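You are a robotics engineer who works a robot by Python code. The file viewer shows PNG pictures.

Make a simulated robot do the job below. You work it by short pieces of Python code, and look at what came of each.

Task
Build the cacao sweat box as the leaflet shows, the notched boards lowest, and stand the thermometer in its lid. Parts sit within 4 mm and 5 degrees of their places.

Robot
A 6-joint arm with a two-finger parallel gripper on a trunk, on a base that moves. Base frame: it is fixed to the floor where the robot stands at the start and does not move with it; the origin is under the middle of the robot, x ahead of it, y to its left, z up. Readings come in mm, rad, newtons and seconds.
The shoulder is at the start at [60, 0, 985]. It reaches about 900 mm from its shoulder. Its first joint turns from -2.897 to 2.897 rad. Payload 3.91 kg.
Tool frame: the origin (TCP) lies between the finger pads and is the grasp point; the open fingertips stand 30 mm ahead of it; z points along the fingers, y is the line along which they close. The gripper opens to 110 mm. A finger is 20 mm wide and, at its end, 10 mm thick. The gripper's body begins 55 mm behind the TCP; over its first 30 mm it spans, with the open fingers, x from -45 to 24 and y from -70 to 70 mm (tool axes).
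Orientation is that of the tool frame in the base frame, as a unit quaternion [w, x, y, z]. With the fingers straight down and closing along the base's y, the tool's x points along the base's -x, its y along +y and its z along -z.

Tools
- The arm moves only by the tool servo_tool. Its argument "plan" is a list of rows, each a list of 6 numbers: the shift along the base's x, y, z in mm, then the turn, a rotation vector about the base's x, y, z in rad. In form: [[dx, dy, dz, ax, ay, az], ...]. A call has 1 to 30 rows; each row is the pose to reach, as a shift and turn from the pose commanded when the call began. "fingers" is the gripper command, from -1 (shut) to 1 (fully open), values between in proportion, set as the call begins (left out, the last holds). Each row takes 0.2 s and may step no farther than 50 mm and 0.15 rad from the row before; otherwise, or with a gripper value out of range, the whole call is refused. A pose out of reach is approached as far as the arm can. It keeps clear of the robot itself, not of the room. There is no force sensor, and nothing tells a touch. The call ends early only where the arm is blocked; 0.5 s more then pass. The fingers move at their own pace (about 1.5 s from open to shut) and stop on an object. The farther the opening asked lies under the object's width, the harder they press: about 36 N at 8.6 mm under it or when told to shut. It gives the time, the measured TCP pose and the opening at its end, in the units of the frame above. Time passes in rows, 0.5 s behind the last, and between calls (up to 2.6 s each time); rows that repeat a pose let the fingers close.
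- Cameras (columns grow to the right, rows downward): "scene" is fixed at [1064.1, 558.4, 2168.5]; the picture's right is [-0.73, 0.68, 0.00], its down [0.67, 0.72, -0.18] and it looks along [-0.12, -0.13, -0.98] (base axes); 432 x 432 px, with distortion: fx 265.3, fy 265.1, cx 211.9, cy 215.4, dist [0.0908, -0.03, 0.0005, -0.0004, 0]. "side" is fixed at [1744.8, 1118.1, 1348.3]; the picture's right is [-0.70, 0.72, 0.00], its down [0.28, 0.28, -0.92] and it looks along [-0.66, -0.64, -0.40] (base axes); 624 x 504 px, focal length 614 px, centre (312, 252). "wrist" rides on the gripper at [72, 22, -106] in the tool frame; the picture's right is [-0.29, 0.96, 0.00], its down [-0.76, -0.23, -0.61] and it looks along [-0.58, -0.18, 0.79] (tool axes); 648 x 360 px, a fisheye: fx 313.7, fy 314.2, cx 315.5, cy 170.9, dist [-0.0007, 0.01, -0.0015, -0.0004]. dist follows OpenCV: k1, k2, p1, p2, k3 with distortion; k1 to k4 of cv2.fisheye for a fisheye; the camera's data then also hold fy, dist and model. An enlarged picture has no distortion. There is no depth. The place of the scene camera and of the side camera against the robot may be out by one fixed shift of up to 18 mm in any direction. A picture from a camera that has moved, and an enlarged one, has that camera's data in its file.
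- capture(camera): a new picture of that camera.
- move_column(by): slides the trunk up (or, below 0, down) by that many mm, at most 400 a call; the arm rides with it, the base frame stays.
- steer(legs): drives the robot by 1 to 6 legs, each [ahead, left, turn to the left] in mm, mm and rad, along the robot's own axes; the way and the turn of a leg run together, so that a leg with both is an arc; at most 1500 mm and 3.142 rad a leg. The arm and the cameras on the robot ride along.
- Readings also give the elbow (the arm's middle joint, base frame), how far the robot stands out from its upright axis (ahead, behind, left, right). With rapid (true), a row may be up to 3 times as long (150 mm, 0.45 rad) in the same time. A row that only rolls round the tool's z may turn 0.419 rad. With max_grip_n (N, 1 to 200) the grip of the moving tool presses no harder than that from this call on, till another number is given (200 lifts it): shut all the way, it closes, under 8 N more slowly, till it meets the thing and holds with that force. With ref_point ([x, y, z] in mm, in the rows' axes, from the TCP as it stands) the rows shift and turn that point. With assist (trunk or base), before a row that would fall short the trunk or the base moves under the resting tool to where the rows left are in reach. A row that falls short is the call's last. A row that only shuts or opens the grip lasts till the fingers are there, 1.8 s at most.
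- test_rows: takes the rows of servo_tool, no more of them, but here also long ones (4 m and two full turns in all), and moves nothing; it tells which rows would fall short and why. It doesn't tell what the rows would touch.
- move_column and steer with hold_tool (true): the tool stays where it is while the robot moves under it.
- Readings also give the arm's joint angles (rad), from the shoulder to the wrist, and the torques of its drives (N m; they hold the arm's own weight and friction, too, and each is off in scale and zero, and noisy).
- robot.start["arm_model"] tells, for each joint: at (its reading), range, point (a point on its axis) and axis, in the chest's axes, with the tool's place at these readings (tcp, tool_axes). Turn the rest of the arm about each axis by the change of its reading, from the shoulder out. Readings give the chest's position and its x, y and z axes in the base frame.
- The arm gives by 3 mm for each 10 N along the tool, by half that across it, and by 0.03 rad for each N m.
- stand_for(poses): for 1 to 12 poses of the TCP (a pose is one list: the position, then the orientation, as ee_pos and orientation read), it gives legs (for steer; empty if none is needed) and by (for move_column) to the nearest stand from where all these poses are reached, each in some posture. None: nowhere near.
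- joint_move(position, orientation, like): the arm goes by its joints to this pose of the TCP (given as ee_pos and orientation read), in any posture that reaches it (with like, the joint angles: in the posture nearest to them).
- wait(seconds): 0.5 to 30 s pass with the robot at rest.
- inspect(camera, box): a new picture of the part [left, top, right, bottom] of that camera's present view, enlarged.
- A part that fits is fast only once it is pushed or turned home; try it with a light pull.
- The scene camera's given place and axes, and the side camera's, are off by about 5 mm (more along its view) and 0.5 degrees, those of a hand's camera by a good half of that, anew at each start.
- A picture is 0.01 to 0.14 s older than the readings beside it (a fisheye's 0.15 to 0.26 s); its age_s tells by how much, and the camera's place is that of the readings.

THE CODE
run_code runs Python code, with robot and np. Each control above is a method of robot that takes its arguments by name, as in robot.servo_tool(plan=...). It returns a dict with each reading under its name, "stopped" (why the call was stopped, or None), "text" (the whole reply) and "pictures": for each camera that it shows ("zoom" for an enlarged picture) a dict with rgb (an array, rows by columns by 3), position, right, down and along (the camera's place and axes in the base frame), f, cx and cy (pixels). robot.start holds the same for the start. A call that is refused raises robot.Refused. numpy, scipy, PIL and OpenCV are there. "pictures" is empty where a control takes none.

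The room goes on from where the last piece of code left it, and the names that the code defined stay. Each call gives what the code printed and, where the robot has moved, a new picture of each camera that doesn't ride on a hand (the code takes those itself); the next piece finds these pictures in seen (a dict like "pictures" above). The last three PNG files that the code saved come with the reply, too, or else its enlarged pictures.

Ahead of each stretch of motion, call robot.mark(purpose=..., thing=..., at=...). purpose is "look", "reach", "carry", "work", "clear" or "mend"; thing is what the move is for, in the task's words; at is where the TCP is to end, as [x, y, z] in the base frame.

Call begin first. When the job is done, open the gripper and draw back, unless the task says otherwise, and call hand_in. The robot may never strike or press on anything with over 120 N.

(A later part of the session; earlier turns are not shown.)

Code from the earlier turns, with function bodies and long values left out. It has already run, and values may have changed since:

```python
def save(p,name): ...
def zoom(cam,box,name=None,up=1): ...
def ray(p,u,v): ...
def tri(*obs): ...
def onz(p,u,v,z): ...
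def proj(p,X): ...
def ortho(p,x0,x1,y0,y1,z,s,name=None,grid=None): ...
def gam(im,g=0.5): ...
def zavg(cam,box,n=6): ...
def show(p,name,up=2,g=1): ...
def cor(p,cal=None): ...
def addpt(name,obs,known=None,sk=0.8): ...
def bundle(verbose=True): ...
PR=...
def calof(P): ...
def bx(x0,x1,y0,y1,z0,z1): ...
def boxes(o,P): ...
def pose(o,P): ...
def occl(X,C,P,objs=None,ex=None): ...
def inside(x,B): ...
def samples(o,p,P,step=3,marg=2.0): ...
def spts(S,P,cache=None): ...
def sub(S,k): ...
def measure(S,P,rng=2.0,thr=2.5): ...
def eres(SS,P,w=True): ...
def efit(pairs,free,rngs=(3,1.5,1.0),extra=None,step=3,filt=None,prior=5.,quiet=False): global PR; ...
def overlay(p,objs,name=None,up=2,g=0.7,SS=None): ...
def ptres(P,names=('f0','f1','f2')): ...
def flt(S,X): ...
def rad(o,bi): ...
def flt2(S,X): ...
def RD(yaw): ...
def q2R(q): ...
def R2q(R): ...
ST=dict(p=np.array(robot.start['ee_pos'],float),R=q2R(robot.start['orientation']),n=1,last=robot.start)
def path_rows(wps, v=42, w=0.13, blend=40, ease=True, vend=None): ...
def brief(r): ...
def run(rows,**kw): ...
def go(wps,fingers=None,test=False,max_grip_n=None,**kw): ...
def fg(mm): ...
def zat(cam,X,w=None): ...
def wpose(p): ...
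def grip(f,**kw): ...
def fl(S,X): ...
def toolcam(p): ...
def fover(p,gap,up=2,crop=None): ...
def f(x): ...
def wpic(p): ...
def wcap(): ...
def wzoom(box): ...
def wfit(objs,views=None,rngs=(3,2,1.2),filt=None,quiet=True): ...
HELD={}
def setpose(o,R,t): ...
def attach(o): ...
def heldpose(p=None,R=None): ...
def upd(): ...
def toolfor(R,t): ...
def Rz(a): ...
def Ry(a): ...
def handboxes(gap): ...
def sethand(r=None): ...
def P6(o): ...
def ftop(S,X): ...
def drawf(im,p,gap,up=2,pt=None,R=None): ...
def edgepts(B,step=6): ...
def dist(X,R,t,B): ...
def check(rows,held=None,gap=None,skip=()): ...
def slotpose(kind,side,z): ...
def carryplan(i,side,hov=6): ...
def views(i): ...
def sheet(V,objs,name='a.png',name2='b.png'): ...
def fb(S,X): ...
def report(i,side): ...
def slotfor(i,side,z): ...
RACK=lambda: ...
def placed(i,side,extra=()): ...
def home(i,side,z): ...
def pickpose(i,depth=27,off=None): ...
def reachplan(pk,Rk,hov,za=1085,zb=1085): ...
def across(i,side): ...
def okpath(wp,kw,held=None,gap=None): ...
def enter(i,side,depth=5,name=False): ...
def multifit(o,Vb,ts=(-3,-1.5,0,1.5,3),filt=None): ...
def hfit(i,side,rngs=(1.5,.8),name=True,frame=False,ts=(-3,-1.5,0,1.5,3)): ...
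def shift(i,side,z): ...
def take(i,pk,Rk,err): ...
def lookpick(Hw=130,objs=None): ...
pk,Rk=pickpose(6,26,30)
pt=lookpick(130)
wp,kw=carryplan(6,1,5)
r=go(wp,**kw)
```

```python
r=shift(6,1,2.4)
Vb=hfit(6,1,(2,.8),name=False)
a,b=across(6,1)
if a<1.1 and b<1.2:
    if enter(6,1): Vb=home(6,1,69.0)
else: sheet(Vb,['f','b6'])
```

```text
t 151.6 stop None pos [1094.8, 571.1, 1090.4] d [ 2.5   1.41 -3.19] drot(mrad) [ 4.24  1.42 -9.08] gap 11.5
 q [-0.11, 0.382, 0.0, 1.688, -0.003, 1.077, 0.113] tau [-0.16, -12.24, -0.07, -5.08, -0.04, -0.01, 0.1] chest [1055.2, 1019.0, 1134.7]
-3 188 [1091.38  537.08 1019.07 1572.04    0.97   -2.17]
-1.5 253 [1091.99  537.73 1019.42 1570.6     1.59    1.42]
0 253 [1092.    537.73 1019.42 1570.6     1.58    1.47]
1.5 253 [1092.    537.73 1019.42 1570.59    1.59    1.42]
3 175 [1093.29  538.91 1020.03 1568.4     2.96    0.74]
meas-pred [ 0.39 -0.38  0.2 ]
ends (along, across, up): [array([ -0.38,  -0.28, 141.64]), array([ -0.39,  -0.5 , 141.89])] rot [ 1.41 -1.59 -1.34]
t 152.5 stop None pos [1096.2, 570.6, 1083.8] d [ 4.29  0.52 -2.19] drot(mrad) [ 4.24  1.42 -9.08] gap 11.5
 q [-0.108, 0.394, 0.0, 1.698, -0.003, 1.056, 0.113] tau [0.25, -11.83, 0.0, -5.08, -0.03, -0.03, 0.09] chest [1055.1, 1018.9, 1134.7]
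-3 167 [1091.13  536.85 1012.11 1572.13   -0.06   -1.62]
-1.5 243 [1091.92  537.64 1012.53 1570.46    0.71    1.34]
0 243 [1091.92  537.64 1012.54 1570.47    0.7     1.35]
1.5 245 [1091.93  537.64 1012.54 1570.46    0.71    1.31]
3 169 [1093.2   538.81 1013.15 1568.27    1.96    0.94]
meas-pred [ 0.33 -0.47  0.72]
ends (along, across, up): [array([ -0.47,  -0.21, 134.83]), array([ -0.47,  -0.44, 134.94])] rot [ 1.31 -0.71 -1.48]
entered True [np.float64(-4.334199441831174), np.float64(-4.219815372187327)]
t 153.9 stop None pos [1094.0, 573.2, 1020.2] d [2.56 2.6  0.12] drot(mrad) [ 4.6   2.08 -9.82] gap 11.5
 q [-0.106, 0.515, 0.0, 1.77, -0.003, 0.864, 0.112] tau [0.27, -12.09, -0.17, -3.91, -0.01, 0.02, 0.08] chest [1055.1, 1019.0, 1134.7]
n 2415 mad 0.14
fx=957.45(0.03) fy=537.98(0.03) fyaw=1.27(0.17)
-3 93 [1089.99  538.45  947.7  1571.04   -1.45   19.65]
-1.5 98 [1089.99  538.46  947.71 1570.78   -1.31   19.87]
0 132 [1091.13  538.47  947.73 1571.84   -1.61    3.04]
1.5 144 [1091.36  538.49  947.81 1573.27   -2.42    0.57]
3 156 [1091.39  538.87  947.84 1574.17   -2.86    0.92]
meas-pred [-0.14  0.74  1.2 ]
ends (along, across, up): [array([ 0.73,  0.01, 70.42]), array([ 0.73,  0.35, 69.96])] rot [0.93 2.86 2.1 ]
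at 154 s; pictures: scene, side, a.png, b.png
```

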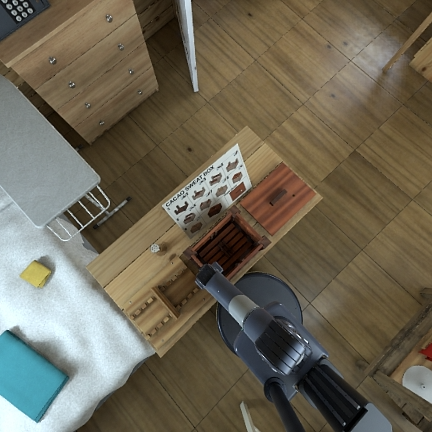

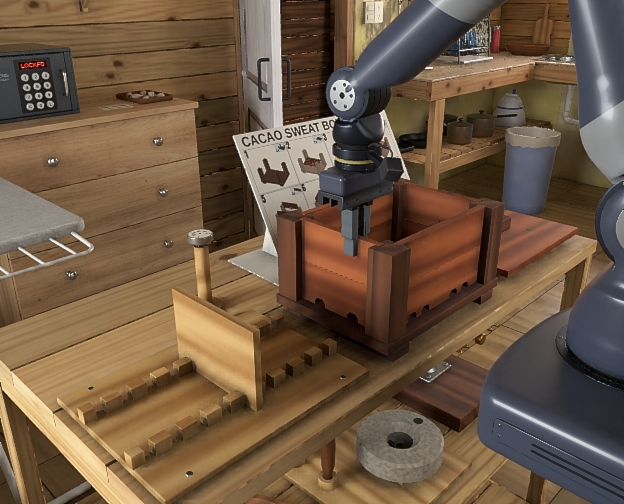

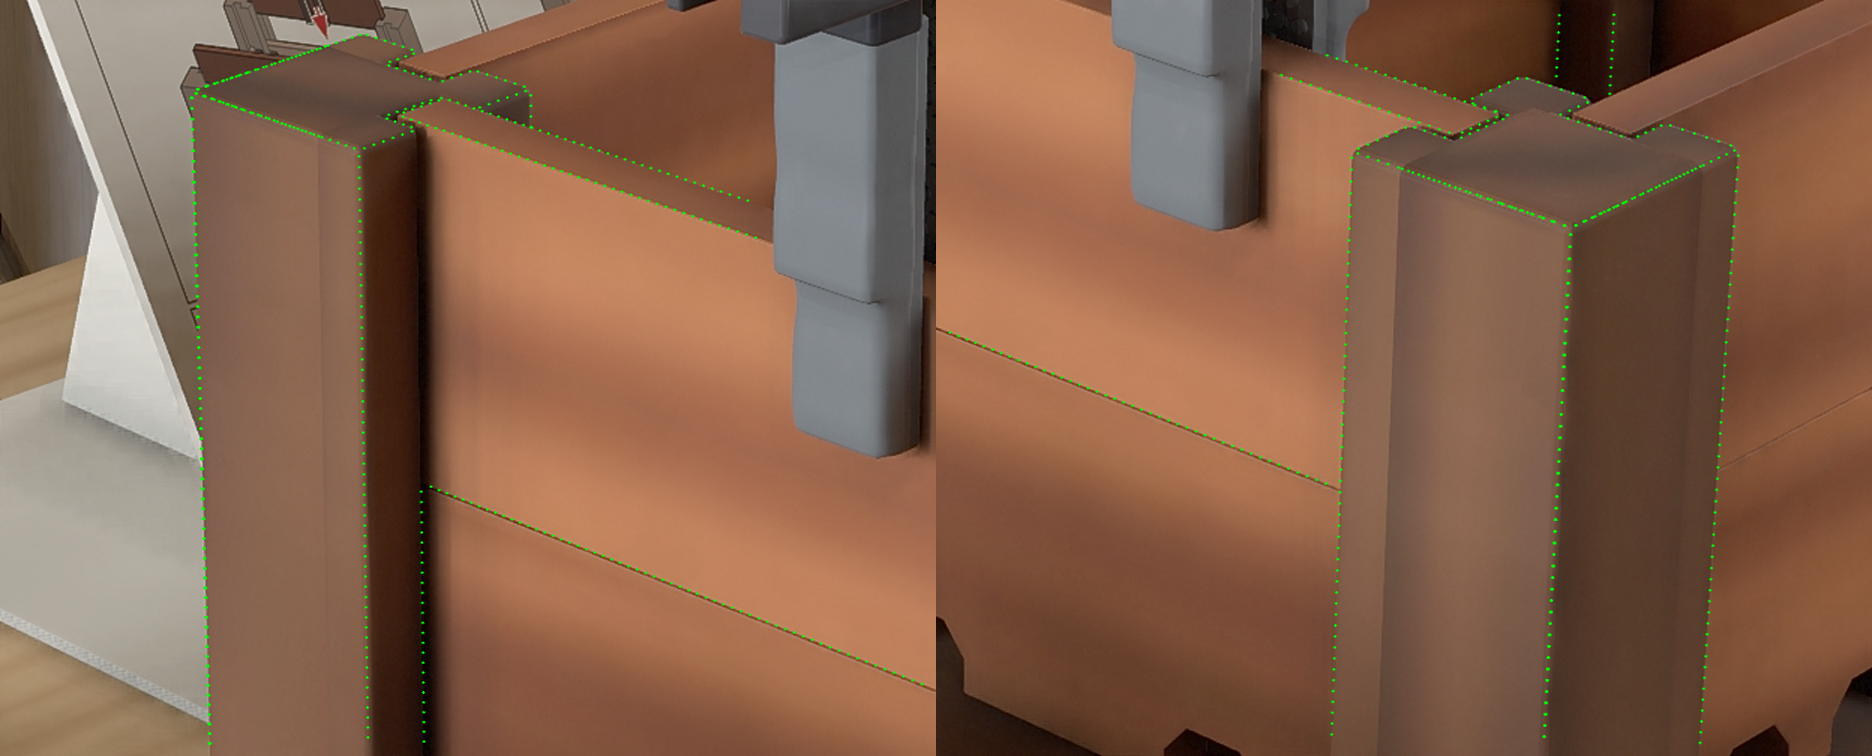

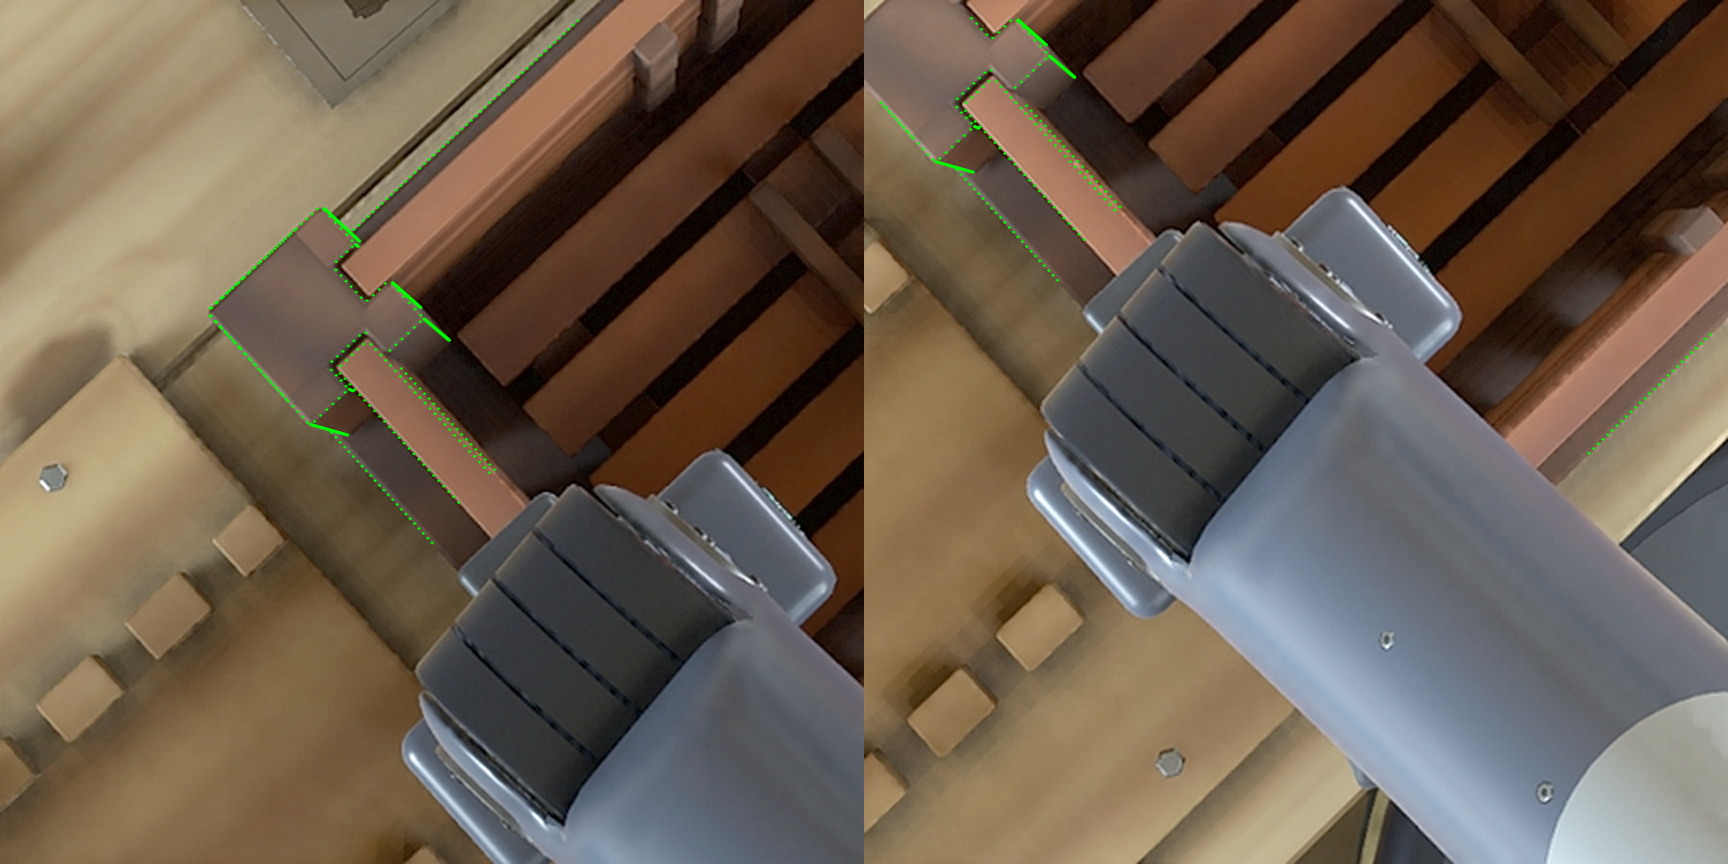

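```python
robot.mark(purpose='clear',thing='plain short board',at=[float(x) for x in ST['p']+[0,0,80]])
r=grip(fg(28))
pk,Rk=pickpose(4,27,25);wp,kw=reachplan(pk+[.6,-.3,0],Rk,0,1098,1085);kw['blend']=[40,45]
okpath(wp,kw,None,28)
robot.mark(purpose='reach',thing='divider',at=[float(x) for x in pk])
r=go(wp,**kw)
pt=lookpick(130,['b4','f','b6','b7']);Vb=placed(6,1)
Zs=zat('scene',[957,538,980],60);overlay(Zs,['b2','b8','g'],'c.png',2.5);
```

```text
t 154.7 stop None pos [1093.8, 572.0, 1019.3] d [ 2.36  1.4  -0.78] drot(mrad) [  7.42   4.91 -11.23] gap 28.3
 q [-0.106, 0.515, 0.0, 1.77, -0.003, 0.864, 0.112] tau [0.01, -12.74, 0.01, -3.88, -0.06, 0.07, 0.13] chest [1055.1, 1018.9, 1134.7]
12 every row is in reach
0:z1035 h8b6 | 1:z1065 h8b6 | 2:z1094 h27b6 | 3:z1095 h47b6 | 4:z1092 h63b6 | 5:z1090 h90f | 6:z1088 h92b4 | 7:z1079 h79b4 | 8:z1045 h47b4 | 9:z1009 h12b4 | 10:z985 h8b4 | 11:z973 h8b4
t 158.0 stop None pos [1324.3, 552.0, 971.3] d [ 3.47  3.65 -1.26] drot(mrad) [ 4.24  4.25 -6.67] gap 28.3
 q [-0.588, 0.806, 0.0, 1.433, 0.0, 0.904, 0.592] tau [0.12, -17.82, -0.12, -4.19, -0.01, 0.0, 0.09] chest [1056.8, 1017.4, 1134.9]
wrist fit mad 0.28 tcp-cmd [-0.68  0.49  0.76] rot [-0.62  1.93 -1.28]
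n 814 mad 0.18
b6x=1089.98(0.09) b6y=538.53(0.22) b6z=947.75(0.05) b6yaw=1570.35(1.19) b6rx=-0.97(1.05) b6ry=19.40(1.65)
ends (along, across, up): [array([ 0.38,  1.72, 70.17]), array([ 0.38,  1.45, 70.02])] rot [19.4   0.97 -1.71]
at 158 s; pictures: scene, side, a.png, b.png, c.png
```

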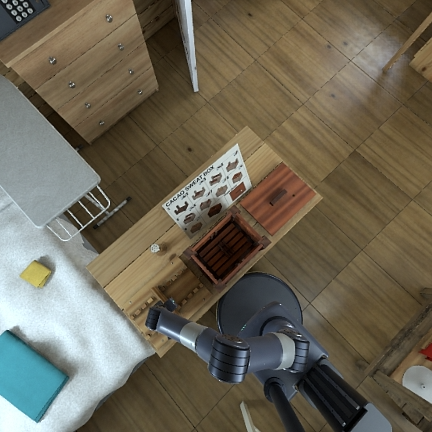

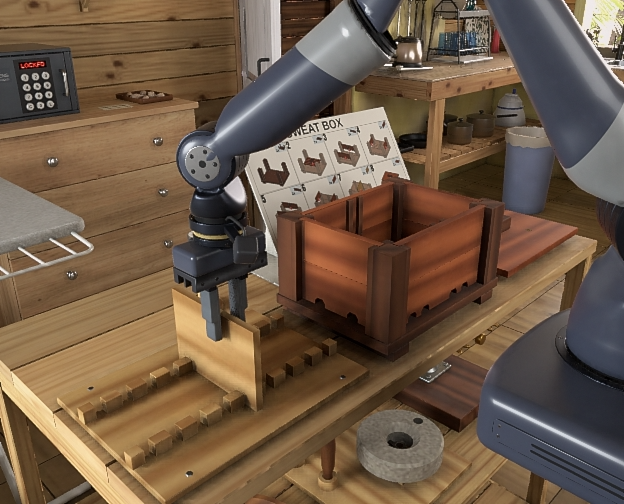

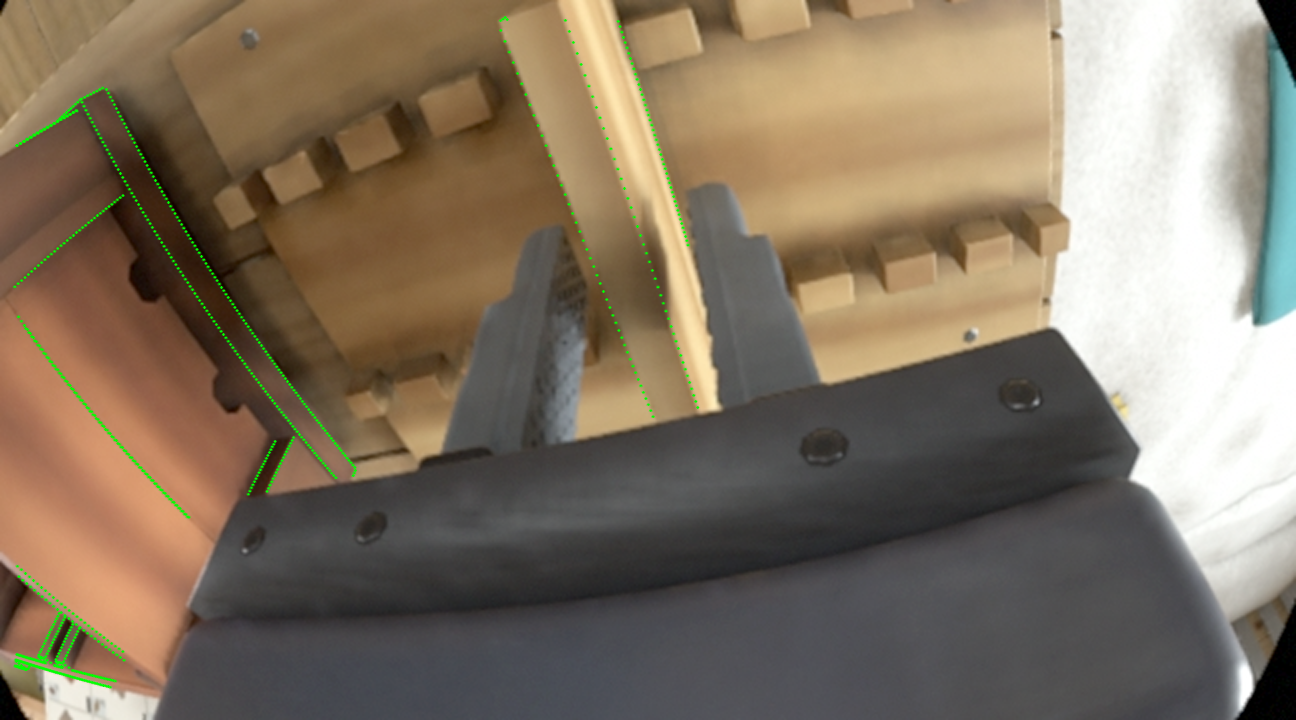

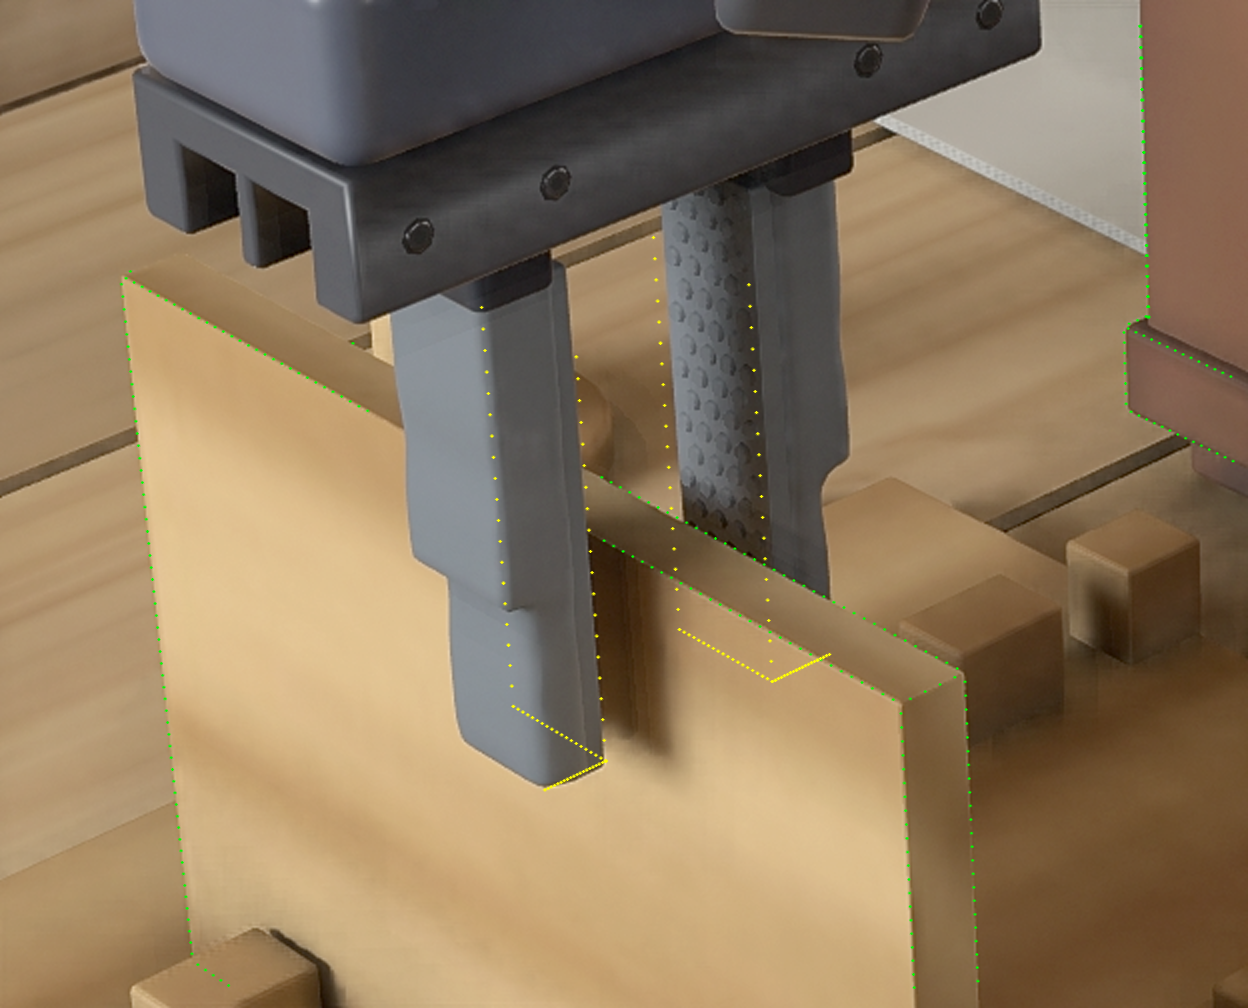

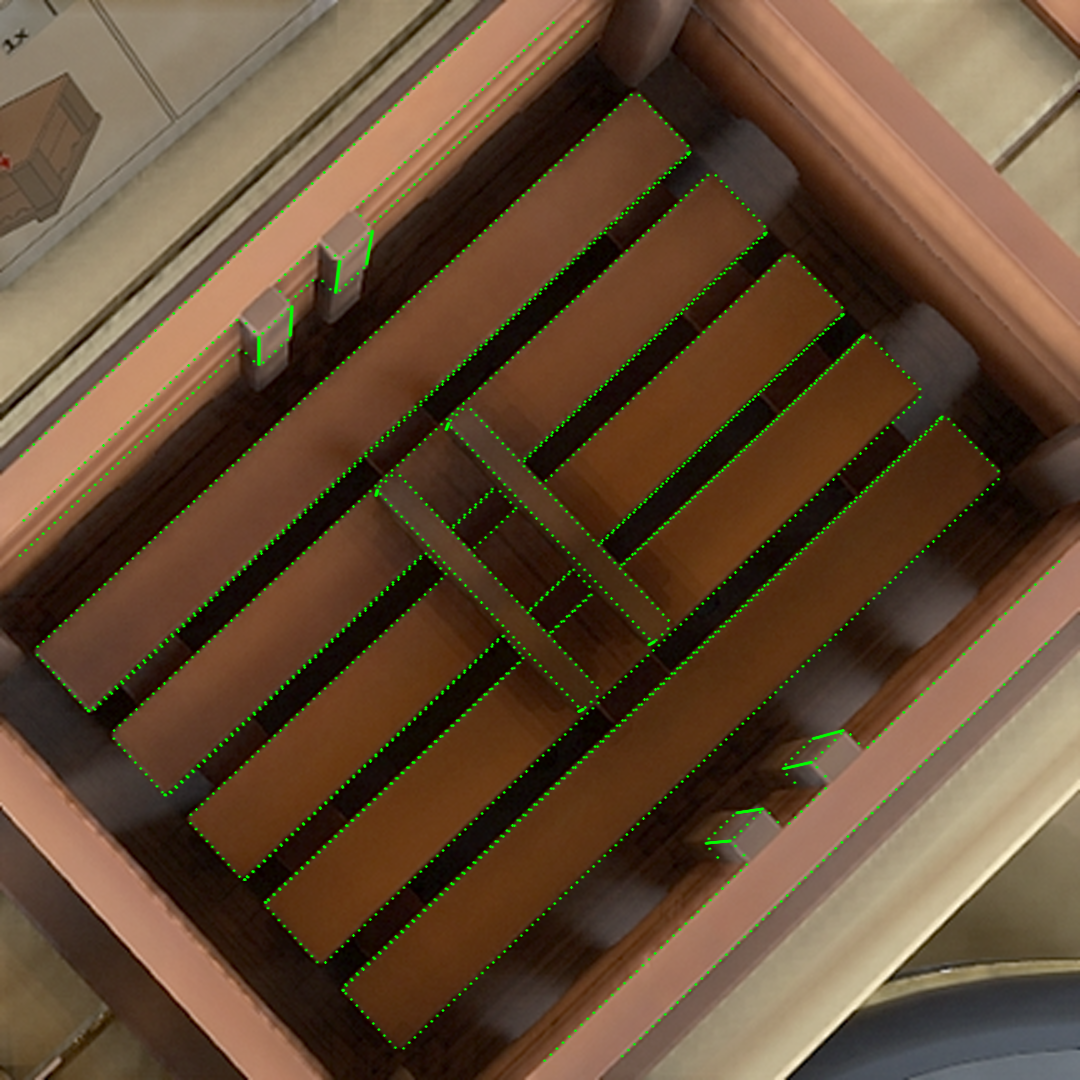

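```python
PR.update(b6x=1091.3,b6ry=0)
def slotpose(kind,side,z):
    Rf,tf=pose('f',PR)
    if kind=='L': return Rf@Rz(np.pi if side<0 else 0),Rf@[0,side*(PR['FB']-PR['PW']/2),z]+tf
    if kind=='S': return Rf@Rz(np.pi/2),Rf@[side*(PR['FA']-PR['PW']/2),0,z]+tf
    return Rz(np.pi/2),Rf@[-.35,0.2,z]+tf
r=grip(-1);attach('b4');HELD['t'][1]=0.3;HELD['t'][2]+=0.5;HELD['t'][0]-=0.5
assert 8<r['finger_gap']<13
wp,kw=carryplan(4,0,5.5);okpath(wp,kw,'b4')
robot.mark(purpose='carry',thing='divider',at=[float(x) for x in slotfor(4,0,18)[0]])
r=go(wp,**kw)
Vb=hfit(4,0,(3,1.5,.8),frame=True)
```

```text
t 158.8 stop None pos [1324.8, 551.9, 971.5] d [ 3.97  3.55 -1.06] drot(mrad) [ 4.24  4.25 -6.67] gap 10.7
 q [-0.59, 0.808, 0.0, 1.431, -0.002, 0.908, 0.593] tau [0.26, -17.42, 0.04, -3.98, -0.03, 0.05, 0.08] chest [1056.8, 1017.4, 1134.9]
16 every row is in reach
0:z988 h144f o141th | 1:z1020 h148f o141th | 2:z1061 h160f o141th | 3:z1103 h182f o141th | 4:z1144 h210f o142th | 5:z1176 h218f o145th | 6:z1182 h192f o134th | 7:z1181 h167f o106f | 8:z1180 h146b6 o70f | 9:z1179 h134b6 o44f | 10:z1178 h131b6 o41b6 | 11:z1177 h131b6 o40b2 | 12:z1176 h134b6 o39b2 | 13:z1175 h136b8 o37b2 | 14:z1156 h119b8 o18b2 | 15:z1143 h107b8 o6b2
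t 163.1 stop None pos [961.0, 567.9, 1141.0] d [ 4.2   4.52 -1.8 ] drot(mrad) [ 4.24  4.24 -5.66] gap 10.6
 q [0.232, 0.347, 0.0, 1.567, -0.005, 1.23, -0.227] tau [-0.32, -12.11, -0.15, -5.67, -0.03, 0.0, 0.11] chest [1054.4, 1016.6, 1134.6]
n 2012 mad 0.22
fx=957.39(0.04) fy=537.99(0.04) fyaw=2.01(0.23)
-3 281 [ 957.39  538.56 1020.97 1568.46    1.47    1.98]
-1.5 286 [ 957.39  538.56 1020.97 1568.4     1.52    1.94]
0 286 [ 957.39  538.56 1020.97 1568.4     1.52    1.93]
1.5 286 [ 957.39  538.56 1020.97 1568.4     1.52    1.93]
3 287 [ 957.4   538.58 1020.98 1568.25    1.61    1.86]
meas-pred [ 0.3   0.4  -1.34]
ends (along, across, up): [array([  0.38,  -0.14, 143.19]), array([  0.38,  -0.58, 143.47])] rot [ 1.86 -1.6  -2.55]
at 163 s; pictures: scene, side, a.png, b.png
```

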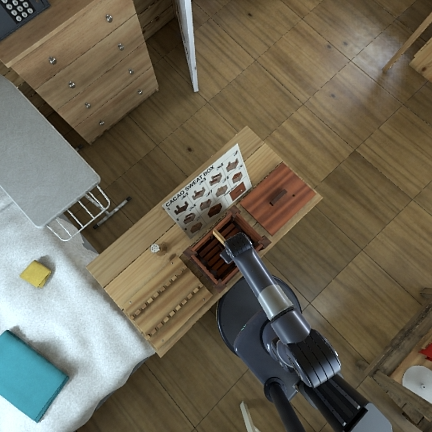

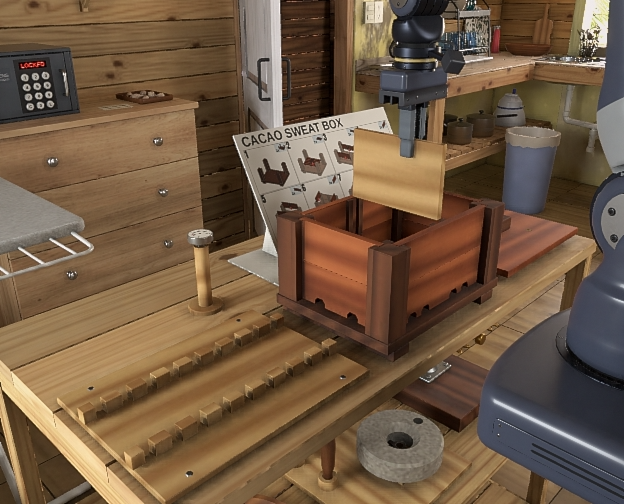

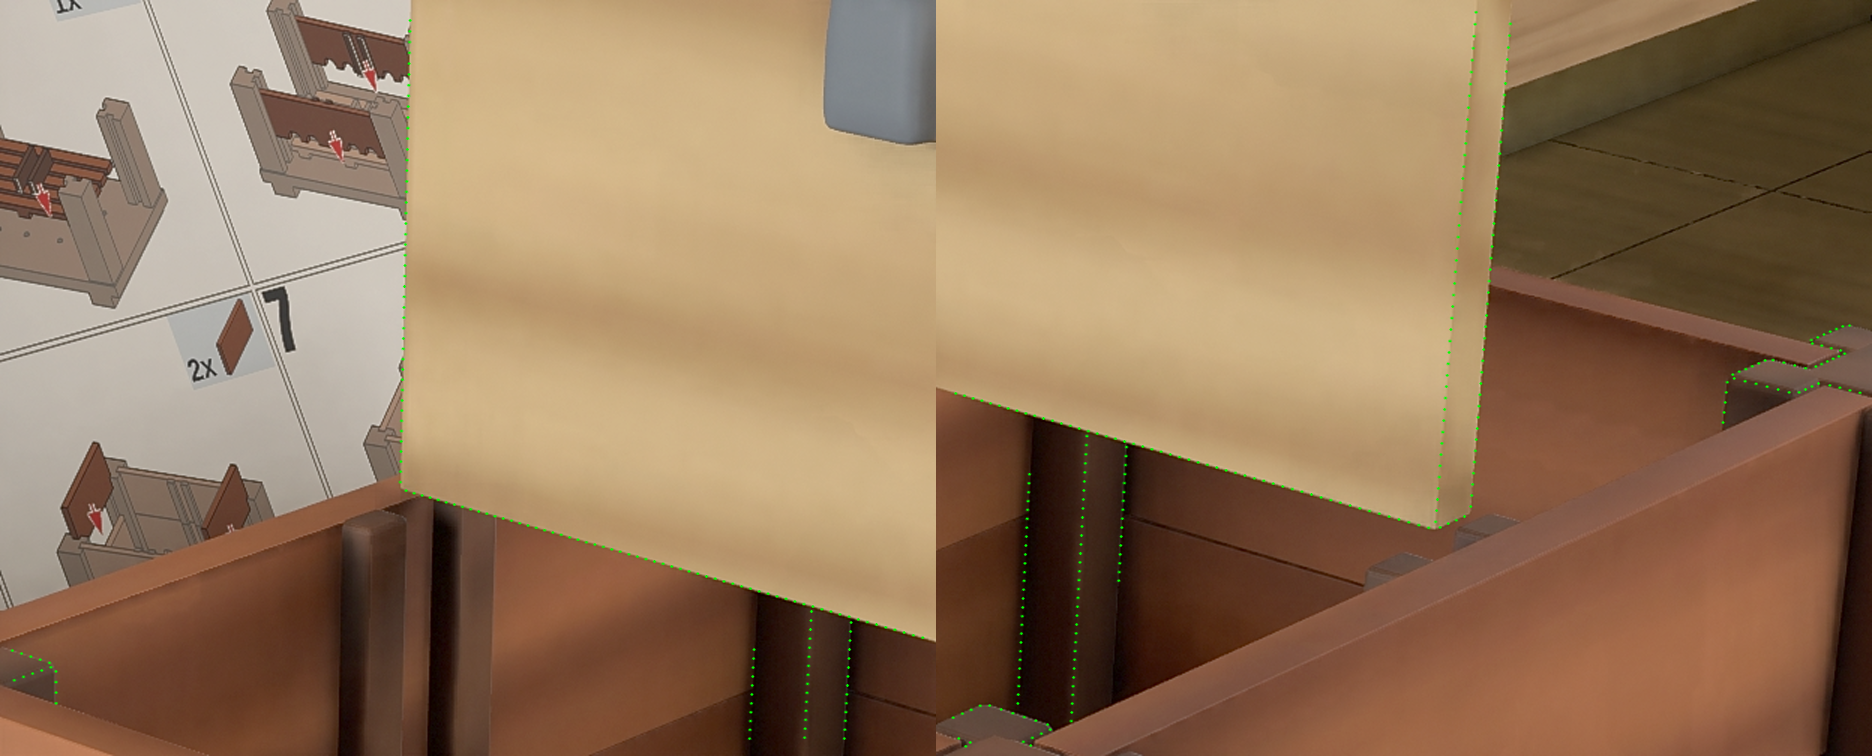

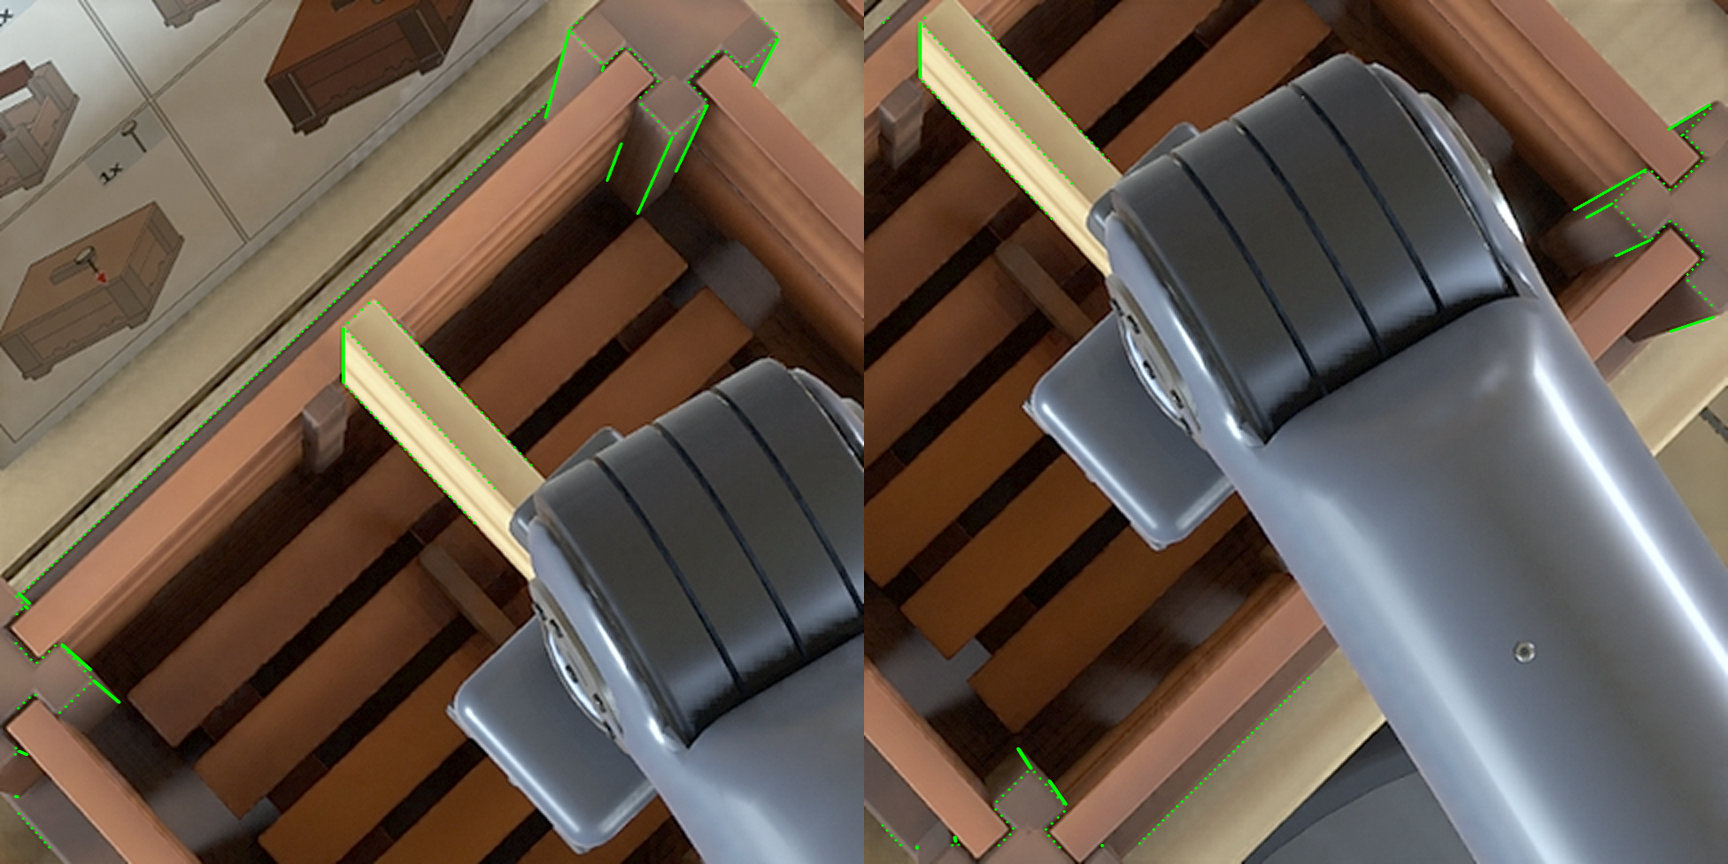

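```python
if enter(4,0):
    p2,R2=slotfor(4,0,17.4);d=p2-ST['p']
    rows=path_rows([(p2,ST['R'])],v=16);r=run(rows)
    Vb=hfit(4,0,(3,1.5,.8),ts=(0,))
    Zd=zat('side',[957,538,1010],150);overlay(Zd,['b4'],'c.png',2)
```

```text
t 164.1 stop None pos [959.4, 566.9, 1130.9] d [ 3.    3.91 -2.74] drot(mrad) [ 4.24  4.25 -7.69] gap 10.6
 q [0.232, 0.361, 0.0, 1.58, -0.005, 1.204, -0.229] tau [0.51, -11.79, -0.04, -5.98, -0.03, 0.01, 0.05] chest [1054.4, 1016.5, 1134.6]
-3 270 [ 957.2   537.84 1011.47 1568.59    1.93    2.15]
-1.5 277 [ 957.21  537.85 1011.47 1568.51    1.96    2.11]
0 277 [ 957.21  537.85 1011.47 1568.51    1.96    2.11]
1.5 277 [ 957.21  537.85 1011.47 1568.51    1.96    2.11]
3 271 [ 957.23  537.87 1011.48 1568.38    2.01    2.15]
meas-pred [ 0.17 -0.34 -0.34]
ends (along, across, up): [array([ -0.34,   0.03, 133.65]), array([ -0.34,  -0.37, 133.99])] rot [ 2.11 -1.96 -2.29]
entered True [np.float64(-5.512120318332563), np.float64(-5.174562714637432)]
t 166.4 stop None pos [959.3, 566.1, 1015.4] d [ 3.39  2.53 -1.76] drot(mrad) [ 4.24  4.25 -7.69] gap 10.6
 q [0.236, 0.553, 0.0, 1.721, -0.005, 0.871, -0.229] tau [0.68, -14.02, -0.08, -4.09, 0.03, 0.2, 0.1] chest [1054.4, 1016.5, 1134.6]
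0 77 [ 955.94  538.12  897.04 1569.72    0.12    4.94]
meas-pred [-0.79 -0.31  2.04]
ends (along, across, up): [array([-0.07,  1.2 , 19.38]), array([-0.07,  1.01, 19.4 ])] rot [ 4.94 -0.11 -1.08]
at 166 s; pictures: scene, side, a.png, b.png, c.png
```

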